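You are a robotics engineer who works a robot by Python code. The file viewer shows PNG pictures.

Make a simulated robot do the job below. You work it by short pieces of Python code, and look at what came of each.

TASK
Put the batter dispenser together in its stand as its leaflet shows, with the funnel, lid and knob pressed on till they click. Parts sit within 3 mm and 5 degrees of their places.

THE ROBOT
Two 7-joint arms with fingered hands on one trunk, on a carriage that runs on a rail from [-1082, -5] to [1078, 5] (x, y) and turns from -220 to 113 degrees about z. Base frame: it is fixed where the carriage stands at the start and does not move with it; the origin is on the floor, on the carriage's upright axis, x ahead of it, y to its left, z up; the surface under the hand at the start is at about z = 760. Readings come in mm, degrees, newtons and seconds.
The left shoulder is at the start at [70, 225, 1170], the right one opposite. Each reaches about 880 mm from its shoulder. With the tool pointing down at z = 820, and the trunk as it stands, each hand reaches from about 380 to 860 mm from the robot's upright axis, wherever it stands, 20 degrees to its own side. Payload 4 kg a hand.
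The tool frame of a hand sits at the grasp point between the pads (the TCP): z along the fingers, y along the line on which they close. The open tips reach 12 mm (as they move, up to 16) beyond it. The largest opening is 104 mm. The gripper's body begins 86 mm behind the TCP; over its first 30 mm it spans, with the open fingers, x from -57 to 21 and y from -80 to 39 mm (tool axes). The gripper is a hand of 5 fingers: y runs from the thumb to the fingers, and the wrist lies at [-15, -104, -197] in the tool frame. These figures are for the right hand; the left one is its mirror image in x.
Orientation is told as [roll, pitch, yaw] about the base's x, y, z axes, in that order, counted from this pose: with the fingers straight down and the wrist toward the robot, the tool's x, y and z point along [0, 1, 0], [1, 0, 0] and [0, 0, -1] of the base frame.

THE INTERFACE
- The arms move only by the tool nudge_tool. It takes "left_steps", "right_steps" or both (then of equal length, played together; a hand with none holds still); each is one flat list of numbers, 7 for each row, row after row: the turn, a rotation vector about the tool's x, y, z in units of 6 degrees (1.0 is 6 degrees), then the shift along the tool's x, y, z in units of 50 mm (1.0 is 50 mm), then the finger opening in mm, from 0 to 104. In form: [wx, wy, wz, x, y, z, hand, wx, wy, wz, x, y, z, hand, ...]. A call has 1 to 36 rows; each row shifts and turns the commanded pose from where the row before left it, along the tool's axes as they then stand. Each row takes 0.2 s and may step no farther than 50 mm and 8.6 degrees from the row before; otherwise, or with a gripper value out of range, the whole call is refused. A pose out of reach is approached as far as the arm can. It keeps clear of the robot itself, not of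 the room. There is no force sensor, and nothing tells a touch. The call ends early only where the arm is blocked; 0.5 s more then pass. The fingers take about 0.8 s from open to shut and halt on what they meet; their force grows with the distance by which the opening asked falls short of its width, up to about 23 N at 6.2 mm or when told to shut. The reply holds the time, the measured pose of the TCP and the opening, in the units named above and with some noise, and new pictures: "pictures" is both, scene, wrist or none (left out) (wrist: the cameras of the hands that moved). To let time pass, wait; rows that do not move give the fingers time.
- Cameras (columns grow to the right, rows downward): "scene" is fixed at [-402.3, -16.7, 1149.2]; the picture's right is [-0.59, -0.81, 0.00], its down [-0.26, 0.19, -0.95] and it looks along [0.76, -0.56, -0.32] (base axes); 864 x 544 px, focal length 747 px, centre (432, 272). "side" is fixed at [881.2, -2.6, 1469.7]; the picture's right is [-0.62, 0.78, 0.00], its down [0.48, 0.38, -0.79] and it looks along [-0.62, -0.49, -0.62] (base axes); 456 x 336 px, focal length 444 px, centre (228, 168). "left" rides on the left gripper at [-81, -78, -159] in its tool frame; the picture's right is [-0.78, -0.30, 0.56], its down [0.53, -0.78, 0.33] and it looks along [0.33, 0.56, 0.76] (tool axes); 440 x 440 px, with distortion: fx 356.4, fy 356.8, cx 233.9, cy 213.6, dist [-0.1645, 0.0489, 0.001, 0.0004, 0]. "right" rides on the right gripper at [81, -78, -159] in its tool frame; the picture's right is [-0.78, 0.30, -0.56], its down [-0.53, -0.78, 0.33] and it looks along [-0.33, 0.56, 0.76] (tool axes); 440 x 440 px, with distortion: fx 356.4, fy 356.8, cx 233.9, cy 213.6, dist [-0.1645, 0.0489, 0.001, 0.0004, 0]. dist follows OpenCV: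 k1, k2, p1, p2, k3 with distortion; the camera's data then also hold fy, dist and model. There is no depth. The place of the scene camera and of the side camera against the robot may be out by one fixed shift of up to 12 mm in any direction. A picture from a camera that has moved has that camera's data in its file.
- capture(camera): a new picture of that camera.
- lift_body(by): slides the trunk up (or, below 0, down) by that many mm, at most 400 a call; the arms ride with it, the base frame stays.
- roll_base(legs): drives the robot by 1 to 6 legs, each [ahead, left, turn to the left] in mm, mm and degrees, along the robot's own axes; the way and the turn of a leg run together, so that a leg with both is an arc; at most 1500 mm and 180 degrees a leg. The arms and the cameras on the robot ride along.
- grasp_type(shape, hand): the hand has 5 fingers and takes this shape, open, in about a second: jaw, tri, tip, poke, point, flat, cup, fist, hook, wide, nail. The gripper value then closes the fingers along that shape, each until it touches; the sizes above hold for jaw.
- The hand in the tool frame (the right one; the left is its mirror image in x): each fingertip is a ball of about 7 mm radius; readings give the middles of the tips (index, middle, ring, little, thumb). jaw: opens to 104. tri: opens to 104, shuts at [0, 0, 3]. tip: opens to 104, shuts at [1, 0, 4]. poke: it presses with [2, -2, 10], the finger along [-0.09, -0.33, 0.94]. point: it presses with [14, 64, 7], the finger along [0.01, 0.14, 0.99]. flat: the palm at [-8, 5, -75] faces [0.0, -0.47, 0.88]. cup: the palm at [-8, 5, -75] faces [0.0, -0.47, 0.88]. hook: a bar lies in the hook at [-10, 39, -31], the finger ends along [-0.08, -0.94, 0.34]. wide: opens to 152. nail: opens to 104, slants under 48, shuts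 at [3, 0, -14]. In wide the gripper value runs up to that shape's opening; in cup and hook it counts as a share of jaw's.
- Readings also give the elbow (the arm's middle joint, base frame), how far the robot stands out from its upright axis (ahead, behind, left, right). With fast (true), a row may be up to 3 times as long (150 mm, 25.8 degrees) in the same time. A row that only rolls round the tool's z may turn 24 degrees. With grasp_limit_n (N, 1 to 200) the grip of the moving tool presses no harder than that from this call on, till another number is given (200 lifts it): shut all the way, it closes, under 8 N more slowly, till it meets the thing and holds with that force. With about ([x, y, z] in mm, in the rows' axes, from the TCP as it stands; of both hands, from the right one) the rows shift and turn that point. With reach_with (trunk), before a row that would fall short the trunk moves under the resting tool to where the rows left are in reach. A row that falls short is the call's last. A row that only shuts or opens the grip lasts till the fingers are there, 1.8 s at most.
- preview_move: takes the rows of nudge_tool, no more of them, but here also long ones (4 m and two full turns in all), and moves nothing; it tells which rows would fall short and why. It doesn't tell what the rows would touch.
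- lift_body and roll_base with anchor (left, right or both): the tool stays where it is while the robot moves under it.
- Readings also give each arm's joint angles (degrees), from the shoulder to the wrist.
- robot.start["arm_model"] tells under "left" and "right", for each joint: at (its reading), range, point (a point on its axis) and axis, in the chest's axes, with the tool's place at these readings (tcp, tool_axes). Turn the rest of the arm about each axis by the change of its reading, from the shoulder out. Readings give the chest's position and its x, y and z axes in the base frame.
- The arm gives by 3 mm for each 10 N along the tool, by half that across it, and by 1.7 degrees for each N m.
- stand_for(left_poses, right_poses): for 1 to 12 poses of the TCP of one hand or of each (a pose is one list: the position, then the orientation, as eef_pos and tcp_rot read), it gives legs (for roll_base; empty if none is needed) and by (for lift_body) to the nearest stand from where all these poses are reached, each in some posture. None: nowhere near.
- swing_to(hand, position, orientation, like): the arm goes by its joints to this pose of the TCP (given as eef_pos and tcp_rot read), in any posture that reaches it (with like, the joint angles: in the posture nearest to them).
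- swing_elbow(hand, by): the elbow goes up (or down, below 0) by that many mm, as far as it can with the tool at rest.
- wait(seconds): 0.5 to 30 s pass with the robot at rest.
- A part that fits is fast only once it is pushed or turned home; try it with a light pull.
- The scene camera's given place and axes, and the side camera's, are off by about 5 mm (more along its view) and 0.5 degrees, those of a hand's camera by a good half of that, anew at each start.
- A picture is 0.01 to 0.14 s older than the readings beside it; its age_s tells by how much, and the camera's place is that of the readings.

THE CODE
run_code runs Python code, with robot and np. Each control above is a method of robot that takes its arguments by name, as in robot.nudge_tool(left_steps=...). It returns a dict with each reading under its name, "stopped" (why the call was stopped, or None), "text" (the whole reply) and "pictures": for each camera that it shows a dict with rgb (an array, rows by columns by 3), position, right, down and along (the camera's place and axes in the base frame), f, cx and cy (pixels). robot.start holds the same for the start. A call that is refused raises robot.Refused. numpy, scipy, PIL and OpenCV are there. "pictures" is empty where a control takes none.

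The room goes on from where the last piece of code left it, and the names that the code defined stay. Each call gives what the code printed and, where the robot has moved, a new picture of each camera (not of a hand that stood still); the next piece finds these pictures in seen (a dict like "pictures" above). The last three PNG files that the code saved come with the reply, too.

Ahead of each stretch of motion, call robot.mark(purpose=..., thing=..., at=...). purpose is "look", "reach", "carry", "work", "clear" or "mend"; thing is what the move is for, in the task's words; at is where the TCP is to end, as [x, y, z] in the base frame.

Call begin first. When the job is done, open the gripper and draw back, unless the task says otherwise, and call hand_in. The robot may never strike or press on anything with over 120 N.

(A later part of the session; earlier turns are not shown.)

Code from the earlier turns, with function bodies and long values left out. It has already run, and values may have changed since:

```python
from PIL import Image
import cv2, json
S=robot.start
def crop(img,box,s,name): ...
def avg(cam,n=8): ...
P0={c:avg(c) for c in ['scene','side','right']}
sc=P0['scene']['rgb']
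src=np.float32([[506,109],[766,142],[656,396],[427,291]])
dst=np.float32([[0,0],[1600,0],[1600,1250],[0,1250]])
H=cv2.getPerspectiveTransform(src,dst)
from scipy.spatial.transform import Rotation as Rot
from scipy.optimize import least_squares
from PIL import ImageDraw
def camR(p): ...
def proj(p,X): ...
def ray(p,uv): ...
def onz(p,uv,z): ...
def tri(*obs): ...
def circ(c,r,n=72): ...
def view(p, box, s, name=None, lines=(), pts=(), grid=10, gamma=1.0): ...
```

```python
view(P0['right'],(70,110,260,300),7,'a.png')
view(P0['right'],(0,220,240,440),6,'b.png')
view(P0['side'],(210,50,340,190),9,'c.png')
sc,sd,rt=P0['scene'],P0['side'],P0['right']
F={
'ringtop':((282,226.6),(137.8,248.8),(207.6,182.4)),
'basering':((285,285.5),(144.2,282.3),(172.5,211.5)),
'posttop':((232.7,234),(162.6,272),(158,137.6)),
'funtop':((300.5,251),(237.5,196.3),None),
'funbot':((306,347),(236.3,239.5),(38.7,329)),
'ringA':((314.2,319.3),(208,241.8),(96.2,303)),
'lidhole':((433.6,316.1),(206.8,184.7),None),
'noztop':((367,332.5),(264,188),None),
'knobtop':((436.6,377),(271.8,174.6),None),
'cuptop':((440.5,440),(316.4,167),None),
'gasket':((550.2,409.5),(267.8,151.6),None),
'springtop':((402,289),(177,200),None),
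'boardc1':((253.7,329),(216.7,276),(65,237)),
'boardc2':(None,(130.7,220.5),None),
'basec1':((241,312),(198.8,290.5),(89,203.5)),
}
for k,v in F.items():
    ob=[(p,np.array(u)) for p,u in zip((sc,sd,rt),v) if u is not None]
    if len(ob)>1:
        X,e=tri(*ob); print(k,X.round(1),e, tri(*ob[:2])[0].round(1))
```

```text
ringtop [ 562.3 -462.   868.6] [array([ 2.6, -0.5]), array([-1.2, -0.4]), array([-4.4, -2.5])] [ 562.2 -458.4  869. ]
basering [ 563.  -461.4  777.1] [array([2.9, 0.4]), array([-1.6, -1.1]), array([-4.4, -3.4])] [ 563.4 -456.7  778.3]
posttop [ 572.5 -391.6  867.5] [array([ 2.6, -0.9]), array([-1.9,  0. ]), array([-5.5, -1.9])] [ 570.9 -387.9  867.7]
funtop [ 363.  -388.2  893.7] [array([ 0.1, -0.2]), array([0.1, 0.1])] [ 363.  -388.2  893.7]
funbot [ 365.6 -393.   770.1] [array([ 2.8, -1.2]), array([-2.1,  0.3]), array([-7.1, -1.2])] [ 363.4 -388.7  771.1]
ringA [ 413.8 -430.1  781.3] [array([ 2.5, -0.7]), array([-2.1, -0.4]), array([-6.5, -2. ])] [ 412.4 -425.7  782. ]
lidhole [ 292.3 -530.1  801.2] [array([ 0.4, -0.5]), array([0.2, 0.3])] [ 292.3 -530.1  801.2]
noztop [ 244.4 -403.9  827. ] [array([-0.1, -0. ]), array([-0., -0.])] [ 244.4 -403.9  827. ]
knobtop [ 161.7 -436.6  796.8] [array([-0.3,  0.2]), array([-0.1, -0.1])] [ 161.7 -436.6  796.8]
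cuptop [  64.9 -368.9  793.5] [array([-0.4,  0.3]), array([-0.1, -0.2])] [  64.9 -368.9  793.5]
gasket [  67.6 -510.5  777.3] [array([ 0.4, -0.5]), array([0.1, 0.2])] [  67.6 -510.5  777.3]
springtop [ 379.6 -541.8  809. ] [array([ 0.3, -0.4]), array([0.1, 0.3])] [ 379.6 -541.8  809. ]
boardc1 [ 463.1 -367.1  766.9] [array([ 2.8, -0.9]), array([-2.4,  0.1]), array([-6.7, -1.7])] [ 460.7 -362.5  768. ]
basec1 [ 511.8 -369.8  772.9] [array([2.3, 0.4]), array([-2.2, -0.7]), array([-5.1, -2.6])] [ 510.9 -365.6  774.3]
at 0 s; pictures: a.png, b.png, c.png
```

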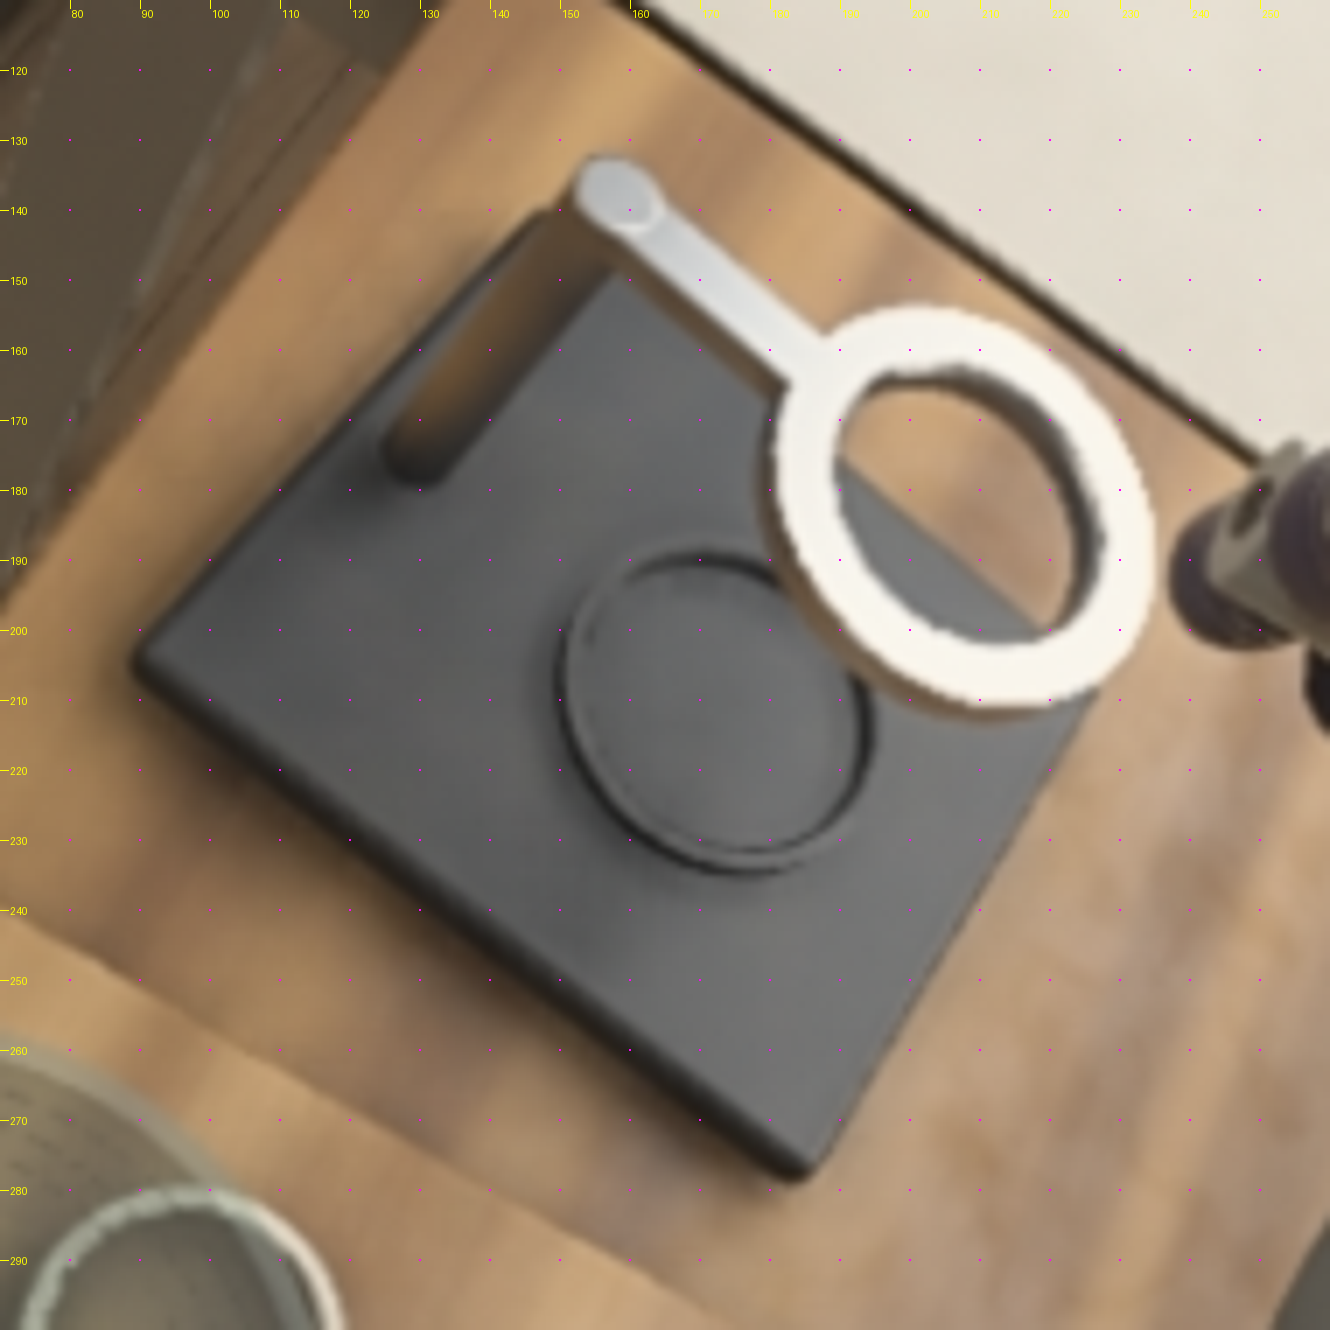

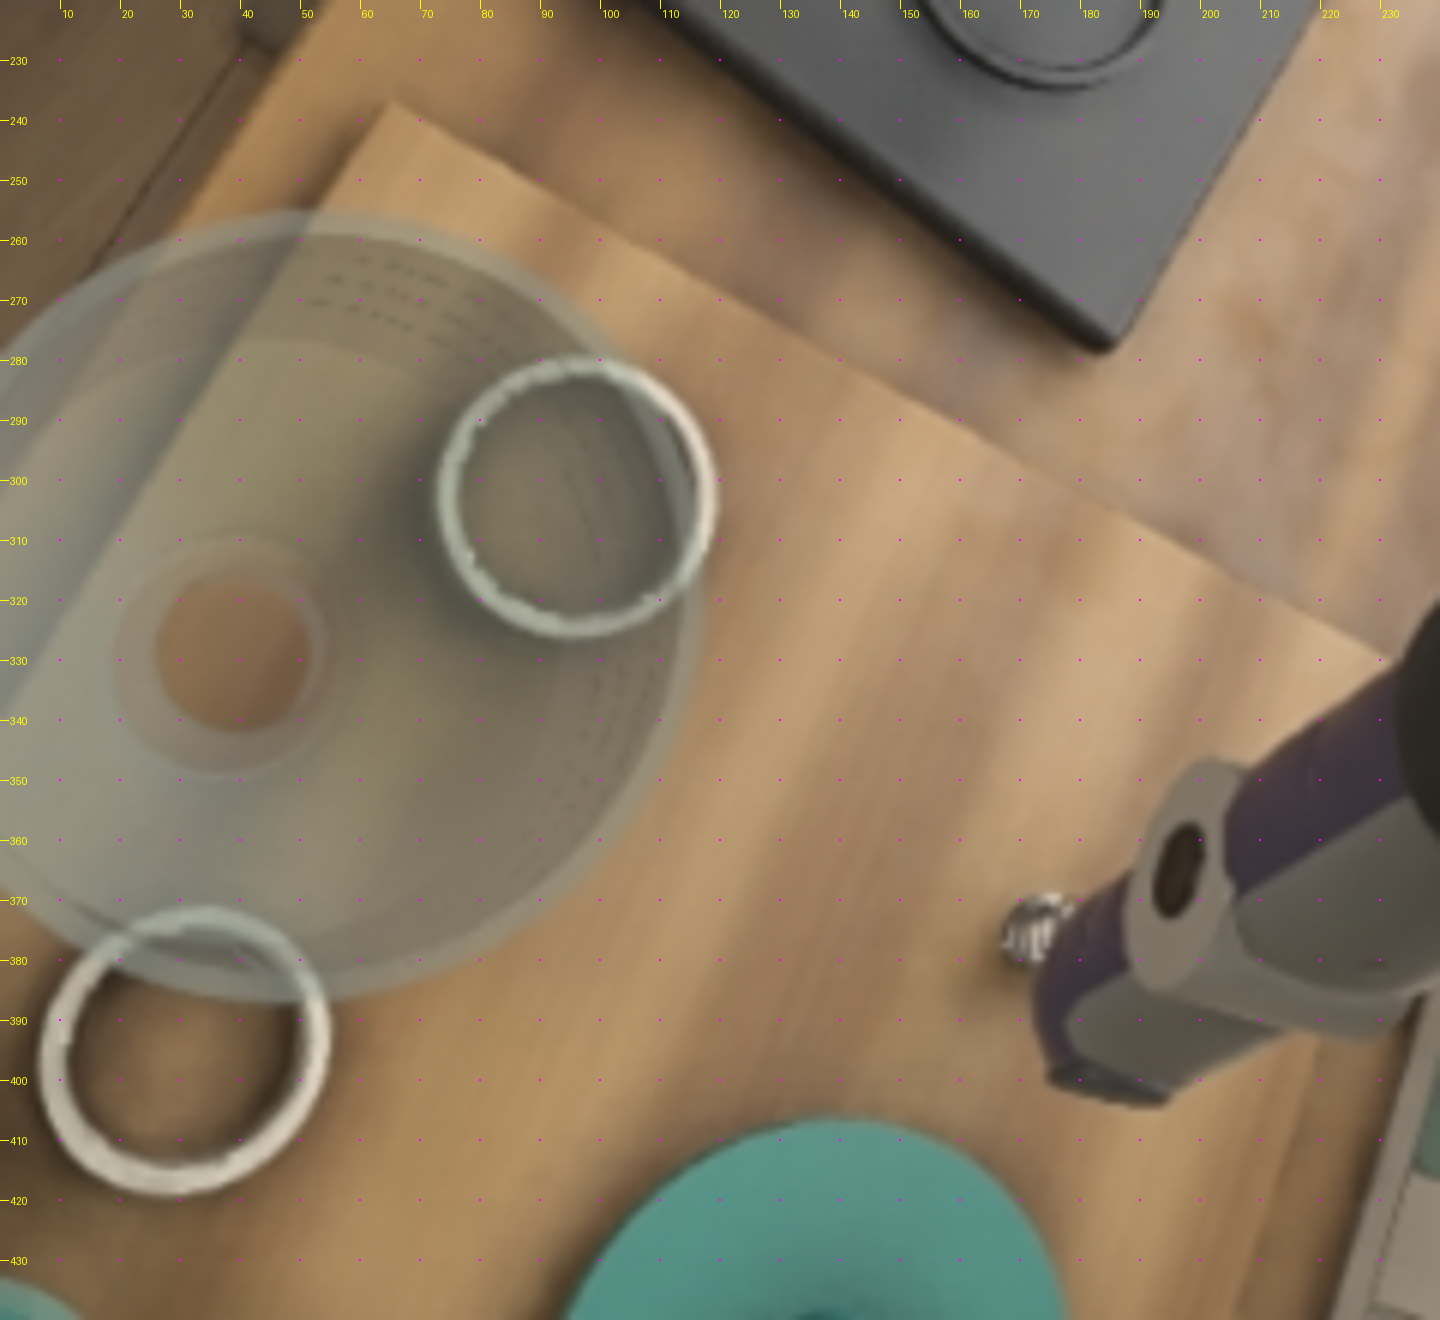

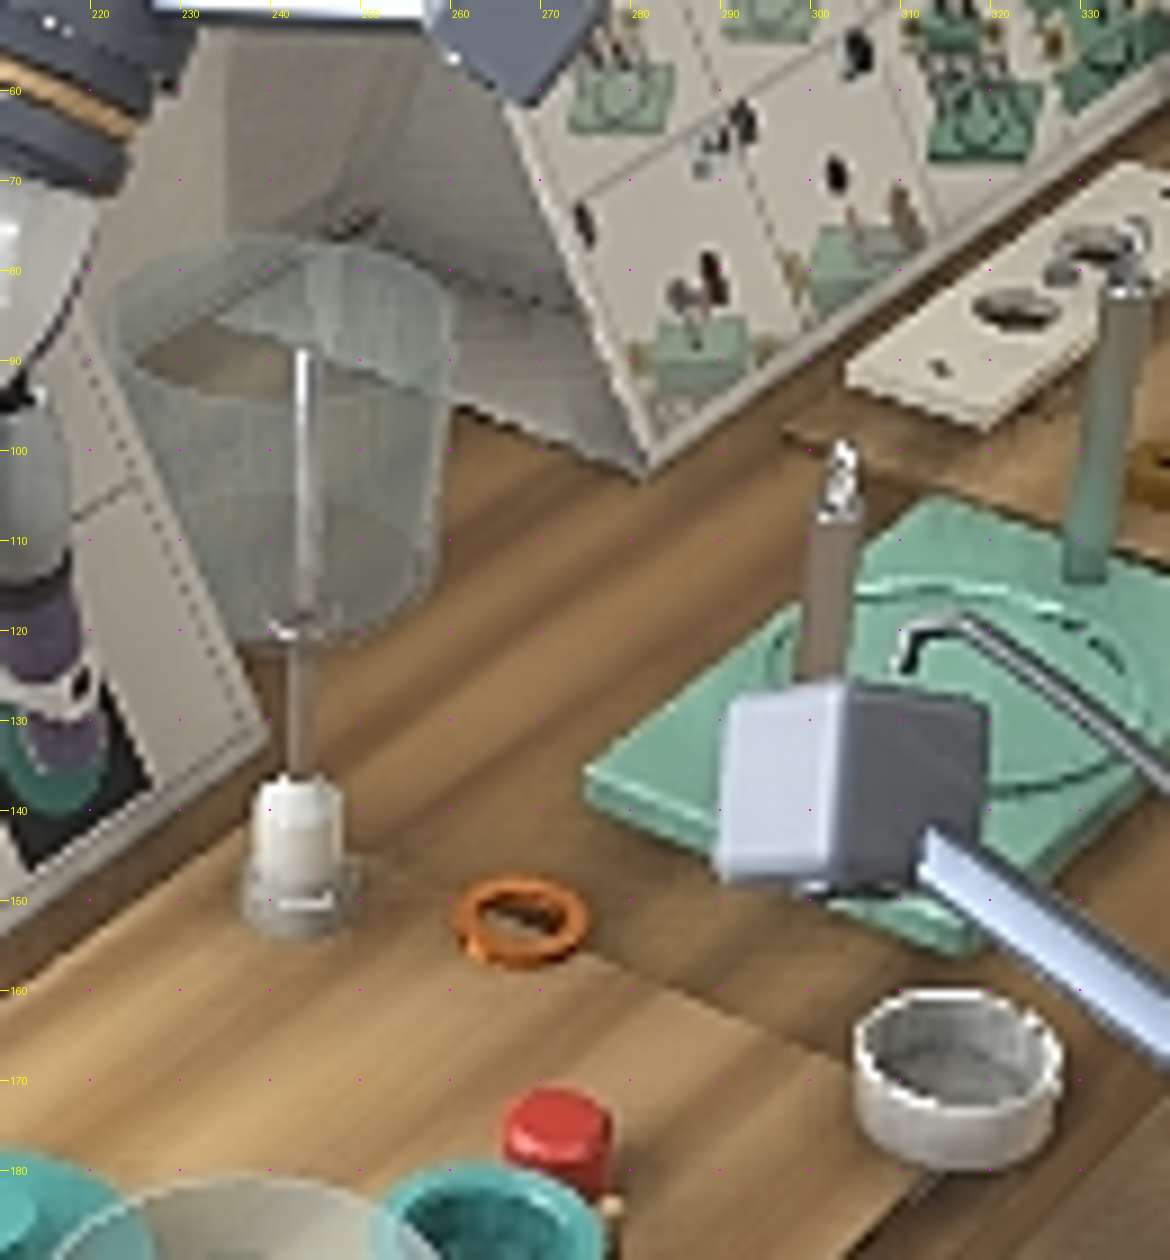

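```python
def zat(p,uv,xy):
    # height & signed radial offset on the vertical plane through the axis, normal to the view ray
    d=ray(p,uv); n=np.array([xy[0],xy[1],0])-np.array([p['position'][0],p['position'][1],0]); n/=np.linalg.norm(n)
    t=((np.array([xy[0],xy[1],0])-p['position'])@n)/(d@n); X=p['position']+t*d
    side=np.array([n[1],-n[0],0]); return round(float((X-np.array([xy[0],xy[1],0]))@side),1), round(float(X[2]),1)
def rep(name,xy,L):
    print(name,[zat(sc,u,xy) for u in L])
print('rodtop',tri((sc,np.array((578,224.2))),(sd,np.array((243.7,89.3)))))
print('collar',tri((sc,np.array((573.2,300.4))),(sd,np.array((243.7,119)))))
rep('funnel',(363,-388.3),[(261,253),(340,249),(265.3,310),(342,304.5),(289,335),(322,333),(290,347.5),(322.3,345.5),(295,347),(317,346)])
rep('noz',(244.4,-403.9),[(340.7,333.5),(393.5,331.5),(347,333),(387,331.7),(341.2,351),(393.7,349),(347.5,355),(387.8,355),(358.5,380),(378.5,379)])
rep('lid',(292.3,-530.1),[(421,316.3),(446.3,316),(421.2,328.5),(446,328.5),(396.7,329.5),(471,329.5),(430,316),(437,316)])
rep('knob',(161.7,-436.6),[(424.7,377),(448.3,377),(423,380),(450.7,380),(423,398),(450.3,398)])
rep('cup',(64.9,-368.9),[(410,440),(471,440),(413,440),(467.5,440),(410.7,460),(470.5,460)])
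rep('gasket',(67.6,-510.5),[(531,409.5),(569.5,409.5),(537,409.5),(563,409.5),(531,413),(569.5,413)])
rep('spring',(379.6,-541.8),[(396.5,289),(407.5,289),(397,315),(408,315)])
rep('ring',(562.2,-458.4),[(258,228),(306,225.5),(266,228),(298.5,226)])
X=tri((sc,np.array((578,224.2))),(sd,np.array((243.7,89.3))))[0]
rep('rod',X[:2],[(574.3,224),(581.8,224),(563,300.5),(583.7,301),(563,303.5),(567,348.5),(574,348.7),(558.3,355),(580.7,356),(557.3,377),(579.5,378),(552.5,376),(584,378),(552.5,385),(583,386.5)])
for u in [(253.7,329),(380,423),(410,445),(471,448),(540,419),(584,402),(615,389)]: print(u,onz(sc,u,768).round(1))
for u in [(216.7,276),(130.7,220.5),(313,181),(305,167.5),(275,155.7)]: print(u,onz(sd,u,768).round(1))
print('leaflet',tri((sc,np.array((427,292))),(sd,np.array((128,212.5))))[0],tri((sc,np.array((506,109))),(sd,np.array((61.5,90))))[0],tri((sc,np.array((656,396))),(sd,np.array((239.5,132))))[0])
print('post1',tri((sc,np.array((600,326.5))),(sd,np.array((303.5,99.5)))))
print('bowl',tri((sc,np.array((784,330))),(sd,np.array((241,85)))))
```

```text
rodtop (array([ 100.50262692, -570.37800936,  954.67570568]), [array([ 0.6, -1.1]), array([0.1, 0.5])])
collar (array([  99.72412369, -568.99164242,  871.83284687]), [array([ 0.1, -0.2]), array([0. , 0.1])])
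funnel [(-45.5, 893.6), (45.7, 893.4), (-45.6, 822.6), (45.4, 823.3), (-19.9, 788.3), (19.7, 787.8), (-19.7, 771.7), (19.3, 771.2), (-13.6, 771.9), (12.9, 771.1)]
noz [(-28.4, 827.1), (28.9, 827.1), (-21.6, 827.4), (21.8, 827.2), (-28.7, 806.3), (28.8, 806.2), (-22.0, 801.2), (22.1, 799.3), (-11.0, 770.2), (11.2, 770.4)]
lid [(-16.2, 800.3), (15.3, 800.7), (-16.0, 783.9), (15.0, 783.9), (-46.7, 782.5), (46.3, 782.6), (-5.0, 800.7), (3.7, 800.7)]
knob [(-12.1, 797.1), (12.5, 797.1), (-13.9, 793.6), (15.0, 793.7), (-14.0, 772.6), (14.8, 772.7)]
cup [(-26.9, 793.7), (27.6, 794.1), (-24.2, 793.7), (24.5, 794.1), (-26.5, 773.1), (27.5, 773.5)]
gasket [(-19.6, 774.9), (18.7, 778.6), (-13.5, 775.5), (12.3, 778.0), (-19.4, 770.9), (19.0, 774.7)]
spring [(-7.8, 808.6), (6.9, 808.3), (-7.7, 771.1), (7.2, 770.9)]
ring [(-34.2, 868.2), (33.5, 868.2), (-23.1, 867.6), (22.8, 868.0)]
rod [(-4.3, 953.6), (3.2, 953.9), (-11.0, 870.1), (10.3, 871.2), (-10.8, 866.8), (-3.8, 815.6), (3.6, 816.0), (-12.5, 807.2), (11.2, 808.2), (-12.2, 780.9), (11.5, 782.1), (-17.4, 781.6), (16.3, 782.5), (-16.9, 770.7), (15.9, 772.3)]
(253.7, 329) [ 460.3 -362.   768. ]
(380, 423) [ 160.  -365.3  768. ]
(410, 445) [ 108.7 -366.2  768. ]
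(471, 448) [  70.4 -409.5  768. ]
(540, 419) [  71.1 -499.7  768. ]
(584, 402) [  69.3 -562.   768. ]
(615, 389) [  69.6 -611.2  768. ]
(216.7, 276) [ 460.6 -363.   768. ]
(130.7, 220.5) [ 461.1 -610.2  768. ]
(313, 181) [  89.2 -360.9  768. ]
(305, 167.5) [  54.4 -404.1  768. ]
(275, 155.7) [  59.5 -492.7  768. ]
leaflet [ 447.55905452 -633.43154301  765.91195496] [ 449.35772546 -781.82003988 1026.5687662 ] [  30.93387915 -632.12451413  770.22339505]
post1 (array([ -21.67214448, -470.39369334,  908.26280349]), [array([ 0.5, -0.7]), array([0.1, 0.2])])
bowl (array([ -60.33230355, -697.92307322,  860.57537063]), [array([ 0.1, -0.2]), array([0., 0.])])
at 0 s; pictures: none, as the robot has not moved
```

```python
r=robot.capture(camera='right'); print(r.keys()); print(r['text'])
L=[robot.capture(camera='right') for i in range(6)]
print(np.array([l['pictures']['right']['position'] for l in L]))
print(np.array([l['pictures']['right']['along'] for l in L]))
AM=S['arm_model']
def fk(q,side='right',full=False):
    m=AM[side]; R=np.eye(3); t=np.zeros(3); pts=[]; axs=[]
    for i in range(7):
        p=np.array(m['point'][i]); a=np.array(m['axis'][i]); a=a/np.linalg.norm(a)
        pts.append(R@p+t); axs.append(R@a)
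        Ri=Rot.from_rotvec(a*np.radians(q[i]-m['at'][i])).as_matrix()
        t=R@(p-Ri@p)+t; R=R@Ri
    P=R@np.array(m['tcp'])+t; T=R@np.array(m['tool_axes']).T
    return (P,T,np.array(pts),np.array(axs)) if full else (P,T)
R0=np.array([[0,1,0],[1,0,0],[0,0,-1.]]).T
def rpy2R(rpy): return Rot.from_euler('xyz',rpy,degrees=True).as_matrix()@R0
def R2rpy(R): return Rot.from_matrix(R@R0.T).as_euler('xyz',degrees=True)
def Rz(a): return Rot.from_euler('z',a,degrees=True).as_matrix()
P,T,pts,axs=fk(AM['right']['at'],full=True)
print(np.linalg.norm(pts[3]-pts[1]),np.linalg.norm(pts[5]-pts[3]))
print(fk([0]*7,full=True))
import inspect
print([a for a in dir(robot) if not a.startswith('_')])
```

```text
dict_keys(['stopped', 'text', 'taken', 'pictures'])
taken
[[ 330.7 -378.1 1168. ]
 [ 330.7 -378.1 1168. ]
 [ 330.7 -378.1 1168. ]
 [ 330.7 -378.1 1168. ]
 [ 330.7 -378.1 1168. ]
 [ 330.7 -378.1 1168. ]]
[[ 0.5539 -0.3357 -0.7619]
 [ 0.5539 -0.3357 -0.7619]
 [ 0.5539 -0.3357 -0.7619]
 [ 0.5539 -0.3357 -0.7619]
 [ 0.5539 -0.3357 -0.7619]
 [ 0.5539 -0.3357 -0.7619]]
340.6126832635567 320.6600848250371
(array([  34.84011247, -210.04269182, -880.41060057]), array([[-2.06883893e-04,  7.98762290e-01, -6.01648401e-01],
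       [ 1.00000012e+00,  1.67118197e-04, -1.23064191e-04],
       [ 2.63802798e-06, -6.01648557e-01, -7.98762284e-01]]), array([[  70.        , -155.        ,    0.        ],
       [  70.        , -225.        ,    0.        ],
       [  69.99140396, -224.99033528, -101.96999477],
       [  90.01401797, -225.05354295, -340.02337309],
       [  70.06556254, -224.98432204, -442.47792074],
       [  70.07434545, -225.04710514, -660.06083823],
       [  70.11676123, -225.002058  , -715.06080343]]), array([[ 0.00000000e+00, -1.00000000e+00,  0.00000000e+00],
       [-9.99999993e-01,  0.00000000e+00, -1.14776779e-04],
       [ 1.48638247e-04, -4.17543564e-05, -9.99999988e-01],
       [ 9.98047839e-05, -9.99999995e-01, -9.12151185e-06],
       [ 5.40904495e-05,  2.65753722e-05, -9.99999998e-01],
       [ 1.03815502e-04, -9.99999994e-01, -3.89886608e-05],
       [ 1.98606250e-04,  6.29278765e-05, -9.99999978e-01]]))
['Refused', 'start']
at 0 s; pictures: none, as the robot has not moved
```

```python
LIM=np.array(AM['right']['range'])
def ik(P,T,q0,chest=(0,0,1170),head=0,side='right',elbow=None,it=60):
    Rc=Rz(head); Pl=Rc.T@(np.array(P,float)-np.array(chest)); Tl=Rc.T@T
    q=np.array(q0,float); mid=LIM.mean(1); half=(LIM[:,1]-LIM[:,0])/2
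    for k in range(it):
        p,t,pts,axs=fk(q,side,True)
        e=np.r_[(Pl-p)/300,Rot.from_matrix(Tl@t.T).as_rotvec()]
        J=np.r_[np.cross(axs,p-pts).T/300,axs.T]
        Ji=J.T@np.linalg.inv(J@J.T+1e-3*np.eye(6))
        g=-(((q-mid)/half)**5)*0.25*(k<it-10)
        dq=Ji@e+(np.eye(7)-Ji@J)@g
        m=np.abs(dq).max()
        if m>0.3: dq*=0.3/m
        q=np.clip(q+np.degrees(dq),LIM[:,0],LIM[:,1])
    p,t,pts,axs=fk(q,side,True)
    err=np.linalg.norm(Pl-p)+300*Rot.from_matrix(Tl@t.T).magnitude()
    marg=np.min(np.minimum(q-LIM[:,0],LIM[:,1]-q))
    return q,err,marg,Rc@pts[3]+chest,Rc@pts[5]+chest
def Rdown(yaw): return Rz(yaw)@R0
def Rtilt(a,th):
    # right hand, index side up, fingers pointing along azimuth a, tilted th from vertical
    a=np.radians(a); th=np.radians(th); f=np.array([np.cos(a),np.sin(a),0]); u=np.array([0,0,1.])
    z=f*np.sin(th)-u*np.cos(th); x=f*np.cos(th)+u*np.sin(th); return np.stack([x,np.cross(z,x),z],1)
print(R2rpy(Rtilt(90,0)),R2rpy(Rtilt(60,52)))
q00=AM['right']['at']; qn=[20,60,0,90,0,20,0]
def best(P,T,**k):
    o=[ik(P,T,q,it=40,**k) for q in (q00,qn)]
    o.sort(key=lambda r:(r[1]>2,-r[2])); return o[0]
tg={'noz':(244,-407,817),'gas':(68,-514,777),'fun':(363,-392,880),'rod':(100,-573,945),'rodup':(150,-573,1150),'spr':(380,-545,800),'knob':(162,-440,787),'S880':(562,-462,880),'S1040':(562,-462,1040),'S1190':(562,-462,1190)}
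for chest,head in [((0,0,1170),0),((0,0,1370),0),((300,0,1300),-60),((450,0,1300),-90)]:
    print(chest,head)
    for k,P in tg.items():
        s=''
        for yaw in (-120,-90,-60,-30,0,30):
            q,e,m,el,w=best(P,Rdown(yaw),chest=chest,head=head); s+=f' {yaw}:{m:4.0f}' if e<2 else f' {yaw}:  --'
        print('  ',k.ljust(6),s)
```

```text
[ 0.00000000e+00  0.00000000e+00 -3.50835465e-15] [ 52.   0. -30.]
(0, 0, 1170) 0
   noz     -120:  -- -90:  -- -60:  -- -30:  -- 0:   3 30:  12
   gas     -120:   6 -90:   5 -60:   7 -30:  13 0:  11 30:  19
   fun     -120:  -- -90:  10 -60:   3 -30:   2 0:   7 30:  16
   rod     -120:   3 -90:  -- -60:   5 -30:  14 0:  15 30:  11
   rodup   -120:  17 -90:  -- -60:  -- -30:   0 0:   0 30:   3
   spr     -120:   8 -90:  16 -60:  28 -30:  30 0:  38 30:  42
   knob    -120:   2 -90:  -- -60:  -- -30:   2 0:  10 30:  18
   S880    -120:   8 -90:  13 -60:  22 -30:  28 0:  48 30:  16
   S1040   -120:   8 -90:  11 -60:  15 -30:  22 0:  37 30:  15
   S1190   -120:  10 -90:  10 -60:  13 -30:  14 0:  22 30:  13
(0, 0, 1370) 0
   noz     -120:   8 -90:  23 -60:  28 -30:  29 0:  34 30:  26
   gas     -120:   9 -90:   5 -60:  16 -30:   3 0:  -- 30:   7
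   fun     -120:   0 -90:  14 -60:  27 -30:  26 0:  30 30:  38
   rod     -120:  14 -90:  16 -60:  18 -30:  23 0:  11 30:  23
   rodup   -120:   7 -90:   2 -60:   4 -30:  13 0:  16 30:  13
   spr     -120:  22 -90:  38 -60:  57 -30:  58 0:  67 30:  62
   knob    -120:  20 -90:  25 -60:  24 -30:  26 0:  25 30:   6
   S880    -120:  15 -90:   6 -60:  25 -30:  42 0:  69 30:  60
   S1040   -120:   8 -90:  13 -60:  24 -30:  31 0:  50 30:   9
   S1190   -120:   7 -90:  11 -60:  19 -30:  25 0:  44 30:  16
(300, 0, 1300) -60
   noz     -120:  20 -90:  16 -60:  16 -30:  20 0:  27 30:  --
   gas     -120:  33 -90:  34 -60:  40 -30:  49 0:  59 30:  51
   fun     -120:  12 -90:  16 -60:  12 -30:  13 0:  -- 30:  --
   rod     -120:  19 -90:  19 -60:  25 -30:  35 0:  40 30:  15
   rodup   -120:  13 -90:  11 -60:  16 -30:  26 0:  37 30:  32
   spr     -120:  20 -90:  29 -60:  41 -30:  48 0:  58 30:  60
   knob    -120:  24 -90:  22 -60:  25 -30:  31 0:  -- 30:  --
   S880    -120:   6 -90:  16 -60:  26 -30:  39 0:  48 30:  47
   S1040   -120:  -- -90:   1 -60:   8 -30:  32 0:  41 30:  42
   S1190   -120:  -- -90:  -- -60:  15 -30:  32 0:  39 30:  --
(450, 0, 1300) -90
   noz     -120:  27 -90:  25 -60:  28 -30:  -- 0:  -- 30:  --
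   gas     -120:  35 -90:  56 -60:  65 -30:  -- 0:  45 30:  26
   fun     -120:  19 -90:  18 -60:  18 -30:  23 0:  -- 30:  --
   rod     -120:  27 -90:  43 -60:  52 -30:  -- 0:  -- 30:  20
   rodup   -120:  13 -90:  30 -60:  39 -30:  13 0:  10 30:  12
   spr     -120:  21 -90:  30 -60:  44 -30:  52 0:  21 30:  38
   knob    -120:  32 -90:  36 -60:  42 -30:  -- 0:  -- 30:  39
   S880    -120:   6 -90:  16 -60:  26 -30:  34 0:  35 30:  30
   S1040   -120:  -- -90:   3 -60:  22 -30:  37 0:  37 30:  --
   S1190   -120:  -- -90:   3 -60:  29 -30:  37 0:  36 30:  --
at 0 s; pictures: none, as the robot has not moved
```

```python
def ik2(P,T,q0,chest=(0,0,1170),head=0):
    Rc=Rz(head); Pl=Rc.T@(np.array(P,float)-np.array(chest)); Tl=Rc.T@T
    mid=LIM.mean(1); half=(LIM[:,1]-LIM[:,0])/2
    def f(q):
        p,t=fk(q); return np.r_[(Pl-p),300*Rot.from_matrix(Tl@t.T).as_rotvec(),1.0*((q-mid)/half)**3]
    s=least_squares(f,np.clip(q0,LIM[:,0]+.1,LIM[:,1]-.1),bounds=(LIM[:,0],LIM[:,1]),max_nfev=60)
    q=s.x; p,t,pts,axs=fk(q,full=True)
    return q,np.linalg.norm(s.fun[:6]),np.min(np.minimum(q-LIM[:,0],LIM[:,1]-q)),Rc@pts[3]+chest,Rc@pts[5]+chest
np.set_printoptions(precision=1,suppress=True,linewidth=160)
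for h in (1270,1320):
    print(h)
    for name,P,T in [('cup a0',(65,-372,790),Rtilt(0,52)),('cup a10',(65,-372,790),Rtilt(10,52)),('cup a-20',(65,-372,790),Rtilt(-20,52)),('cupup',(150,-400,950),Rtilt(15,52)),('pl a55',(562,-462,793),Rtilt(55,52)),('pre a55',(522,-520,840),Rtilt(55,52))]+[(k,P,Rdown(0)) for k,P in tg.items()]:
        q,e,m,el,w=ik2(P,T,[0,100,-30,100,20,10,80],chest=(0,0,h))
        print(' ',name.ljust(9),q,'err %.1f marg %.0f'%(e,m),el.round(),w.round())
```

```text
1270
  cup a0    [-45.3  56.3 -63.9 110.5 114.5 100.4  34.3] err 0.0 marg 15 [ -68. -498. 1120.] [-100. -268.  900.]
  cup a10   [-41.4  60.6 -71.3 108.  110.   98.6  35.3] err 0.0 marg 16 [ -46. -512. 1128.] [-115. -298.  900.]
  cup a-20  [  77.2  147.  -147.   141.3  -15.8  -46.3  172. ] err 207.0 marg 0 [-206. -419. 1316.] [  10. -389. 1081.]
  cupup     [-18.6  92.4 -98.  140.2 111.1 103.9  33.3] err 0.0 marg 4 [  66. -566. 1266.] [ -36. -342. 1060.]
  pl a55    [ 24.4  63.5 -64.3  66.4  41.6  15.2  95.4] err 0.0 marg 64 [ 147. -521. 1121.] [ 382. -537.  903.]
  pre a55   [ 25.8  75.2 -70.5  71.2  42.4  21.4 101.2] err 0.0 marg 69 [ 122. -549. 1178.] [ 342. -595.  950.]
  noz       [  4.2  97.2 -79.8 127.1 -39.5 -37.4 124.6] err 0.0 marg 17 [  72. -565. 1293.] [ 140. -422. 1014.]
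  gas       [-17.2  94.1 -92.4 104.2  96.4  57.2 -12.1] err 0.0 marg 40 [  70. -566. 1274.] [ -36. -529.  974.]
  fun       [ 13.   95.7 -60.4 128.1  10.  -33.3  84.4] err 0.0 marg 16 [  76. -565. 1288.] [ 259. -407. 1077.]
  rod       [-11.5 123.3 -98.5 114.3  79.5  56.8  10.4] err 0.0 marg 24 [ 101. -520. 1437.] [  -4. -588. 1142.]
  rodup     [104.1 146.5 -74.9 118.6 -72.4  82.7 153.5] err 0.0 marg 1 [-196. -429. 1209.] [  46. -588. 1347.]
  spr       [  5.6  89.8 -58.5  94.3   1.3  -4.5  88.6] err 0.0 marg 50 [  82. -565. 1253.] [ 276. -560.  997.]
  knob      [ -6.7  95.9 -86.1 119.6 -64.  -45.4 145.7] err 0.0 marg 24 [  73. -565. 1285.] [  58. -455.  984.]
  S880      [ 27.   66.9 -40.6  88.5  57.4 -43.   19.8] err 0.0 marg 55 [ 150. -533. 1147.] [ 458. -477. 1077.]
  S1040     [-37.1 114.5  14.4  98.   89.  -28.8  28.4] err 0.0 marg 29 [ 173. -532. 1374.] [ 458. -477. 1237.]
  S1190     [-17.9 144.8 -12.3  94.7 -20.5  25.1 162.5] err 0.0 marg 2 [ 173. -424. 1526.] [ 458. -477. 1387.]
1320
  cup a0    [-43.8  49.7 -60.1 100.  113.7  93.7  36. ] err 0.0 marg 21 [ -84. -473. 1145.] [-100. -268.  900.]
  cup a10   [-40.4  54.  -67.3  97.6 109.5  92.3  37.4] err 0.0 marg 23 [ -63. -489. 1151.] [-115. -298.  900.]
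  cup a-20  [-62.8 -23.   20.4 113.2 -81.1 -24.2 172. ] err 46.2 marg 0 [-202.  -99. 1159.] [ -21. -237.  934.]
  cupup     [-24.1  85.2 -88.  132.2 114.5 100.9  32.9] err 0.0 marg 12 [  51. -562. 1276.] [ -36. -342. 1060.]
  pl a55    [ 22.4  54.7 -60.9  53.5  28.9  20.4 103.3] err 0.0 marg 52 [ 159. -493. 1129.] [ 382. -537.  903.]
  pre a55   [ 24.1  67.4 -70.4  60.7  39.5  25.7 101.9] err 0.0 marg 59 [ 137. -532. 1188.] [ 342. -595.  950.]
  noz       [ -5.1  88.9 -71.9 118.9 -41.8 -37.5 124.9] err 0.0 marg 25 [  74. -565. 1294.] [ 140. -422. 1014.]
  gas       [-18.3  86.1 -88.7  95.8 -83.2 -54.6 168.2] err 0.0 marg 4 [  57. -563. 1279.] [ -36. -529.  974.]
  fun       [  5.9  88.4 -57.5 121.6   2.5 -33.   87.1] err 0.0 marg 22 [  83. -564. 1295.] [ 259. -407. 1077.]
  rod       [-11.3 115.1 -96.7 110.2  83.8  54.7   5.9] err 0.0 marg 32 [  93. -541. 1444.] [  -4. -588. 1142.]
  rodup     [132.9 147.  -83.2 120.  -89.3 101.2 152.8] err 0.0 marg 0 [-133. -427. 1135.] [  46. -588. 1347.]
  spr       [ -4.5  80.7 -47.1  86.4  17.1  -3.5  66.6] err 0.0 marg 58 [  78. -558. 1250.] [ 276. -560.  997.]
  knob      [-12.2  87.5 -79.6 111.  -64.  -44.2 145.3] err 0.0 marg 27 [  66. -564. 1286.] [  58. -455.  984.]
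  S880      [ 25.7  62.9 -43.3  82.7  55.2 -37.7  18.8] err 0.0 marg 61 [ 156. -521. 1176.] [ 458. -477. 1077.]
  S1040     [-45.1 117.8  12.6  96.5  82.7 -19.7  36.6] err 0.0 marg 21 [ 199. -524. 1421.] [ 458. -477. 1237.]
  S1190     [-23.5 145.8 -14.8  97.1  -8.6  17.2 151.4] err 0.0 marg 1 [ 199. -420. 1568.] [ 458. -477. 1387.]
at 0 s; pictures: none, as the robot has not moved
```

```python
robot.mark(purpose='reach',thing='drip cup',at=[65,-372,788])
r1=robot.lift_body(by=150); print(r1['text'])
r2=robot.grasp_type(shape='tip',hand='right'); print(r2['text'])
P1={c:avg(c,6) for c in ['scene','side','right']}
print({k:v for k,v in P1['right'].items() if k!='rgb'})
```

```text
time: 2.4
left_eef_pos: [618.0, -99.8, 1183.3]
left_tcp_rot: [0.0, 0.0, 0.0]
left_width: 103.6
left_shape: jaw
left_fingertips: [[-6.2, 57.5, 3.7], [11.2, 58.9, 4.5], [27.9, 59.9, -0.3], [42.4, 57.5, -18.5], [-0.2, -59.1, 1.6]]
left_joint angles: [98.1, 2.2, -90.2, 76.4, -117.9, 82.2, -103.8]
left_elbow: [404.7, 216.9, 1370.3]
right_eef_pos: [409.4, -458.0, 1156.5]
right_tcp_rot: [0.0, 0.1, -0.1]
right_width: 103.6
right_shape: jaw
right_fingertips: [[6.3, 58.2, 2.7], [-11.1, 58.9, 3.9], [-28.2, 58.9, 0.7], [-43.2, 57.4, -19.1], [-0.4, -58.8, 2.2]]
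right_joint angles: [-2.5, 146.5, -37.9, 124.4, 28.4, 6.5, 103.0]
right_elbow: [95.5, -424.6, 1594.2]
trunk travel left (down, up): [-815.0, 125.0]
robot x, y, heading: [-4.2, -0.5, 0.1]
stands out: [1298.0, 1303.0, 285.0, 521.0]
chest position: [0.8, -0.3, 1319.1]
chest axes: [[1.0, 0.0, -0.0004], [0.0, 1.0, 0.0002], [0.0004, -0.0002, 1.0]]
time: 3.3
left_eef_pos: [618.5, -98.4, 1183.2]
left_tcp_rot: [0.0, 0.0, 0.0]
left_width: 103.6
left_shape: jaw
left_fingertips: [[-6.2, 57.5, 3.7], [11.2, 58.9, 4.5], [27.9, 59.9, -0.3], [42.4, 57.5, -18.5], [-0.2, -59.1, 1.6]]
left_joint angles: [98.2, 2.2, -90.2, 76.4, -117.9, 82.2, -103.8]
left_elbow: [404.7, 216.9, 1370.3]
right_eef_pos: [408.5, -459.1, 1157.8]
right_tcp_rot: [0.0, 0.1, -0.1]
right_width: 98.7
right_shape: tip
right_fingertips: [[-0.2, 58.6, 3.5], [-8.9, -2.3, -46.1], [-24.9, -6.7, -49.8], [-36.9, -9.1, -56.3], [-0.4, -58.8, 2.2]]
right_joint angles: [-2.5, 146.5, -37.9, 124.4, 28.4, 6.5, 103.0]
right_elbow: [95.5, -424.6, 1594.2]
trunk travel left (down, up): [-815.0, 125.0]
robot x, y, heading: [-4.2, -0.5, 0.1]
stands out: [1298.0, 1303.0, 285.0, 521.0]
chest position: [0.3, 0.1, 1319.1]
chest axes: [[1.0, 0.0, 0.0001], [0.0, 1.0, -0.0001], [-0.0001, 0.0001, 1.0]]
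{'position': array([ 330.4, -377.4, 1317.4]), 'right': array([ 0.3, -0.8,  0.6]), 'down': array([-0.8, -0.5, -0.3]), 'along': array([ 0.6, -0.3, -0.8]), 'f': 356.4, 'cx': 233.9, 'cy': 213.6, 'fy': 356.8, 'dist': array([-0.2,  0. ,  0. ,  0. ,  0. ]), 'model': 'radial', 'age_s': 0.037, 'std': np.float64(3.0648004883380064)}
at 3 s; pictures: scene, right, left, side
```

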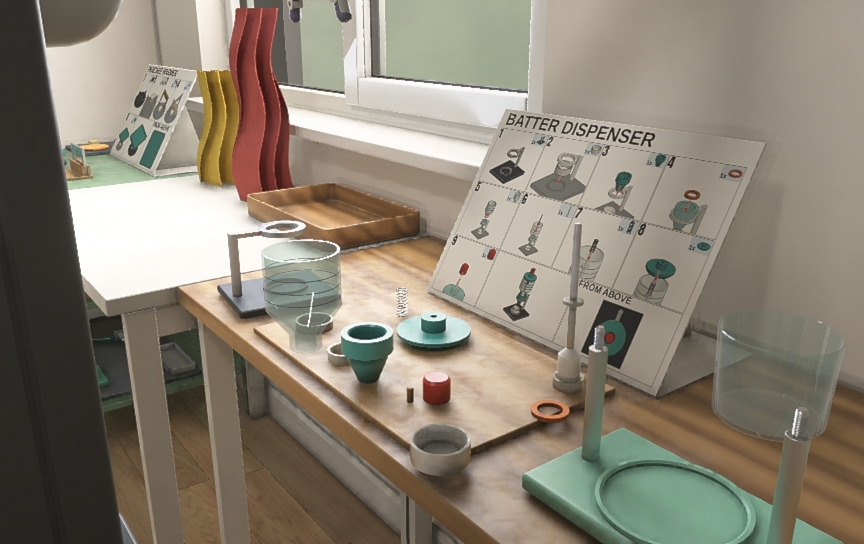

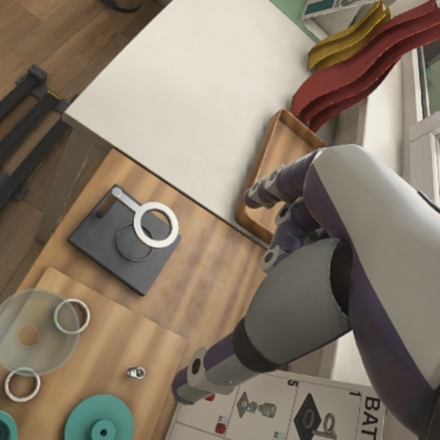

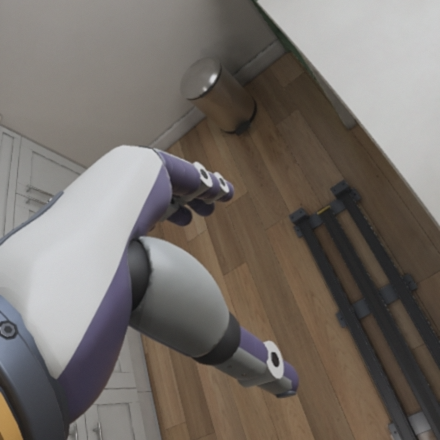

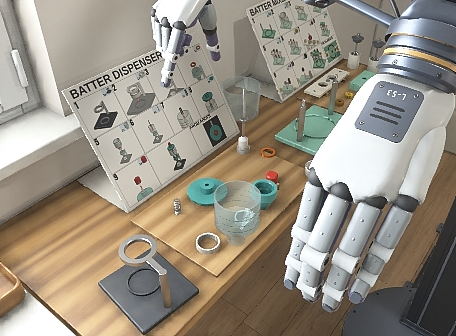

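```python
def toolpts(P,R,L): return np.array(P)+np.array(L,float)@R.T
Pn=np.array([408.8,-458.5,1157.3]); Rn=rpy2R([0,0.1,-0.1])
tips=toolpts(Pn,Rn,r2['right_fingertips'])
view(P1['side'],(135,0,245,95),11,'a.png',pts=tips)
view(P1['right'],(150,120,440,420),4,'b.png',pts=tips,grid=20,gamma=0.7)
tips0=toolpts(Pn-[0,0,149.5],Rn,S['right_fingertips'])
view(P0['scene'],(270,0,420,170),7,'c.png',pts=tips0,gamma=0.7)
```

```text
at 3 s; pictures: a.png, b.png, c.png
```

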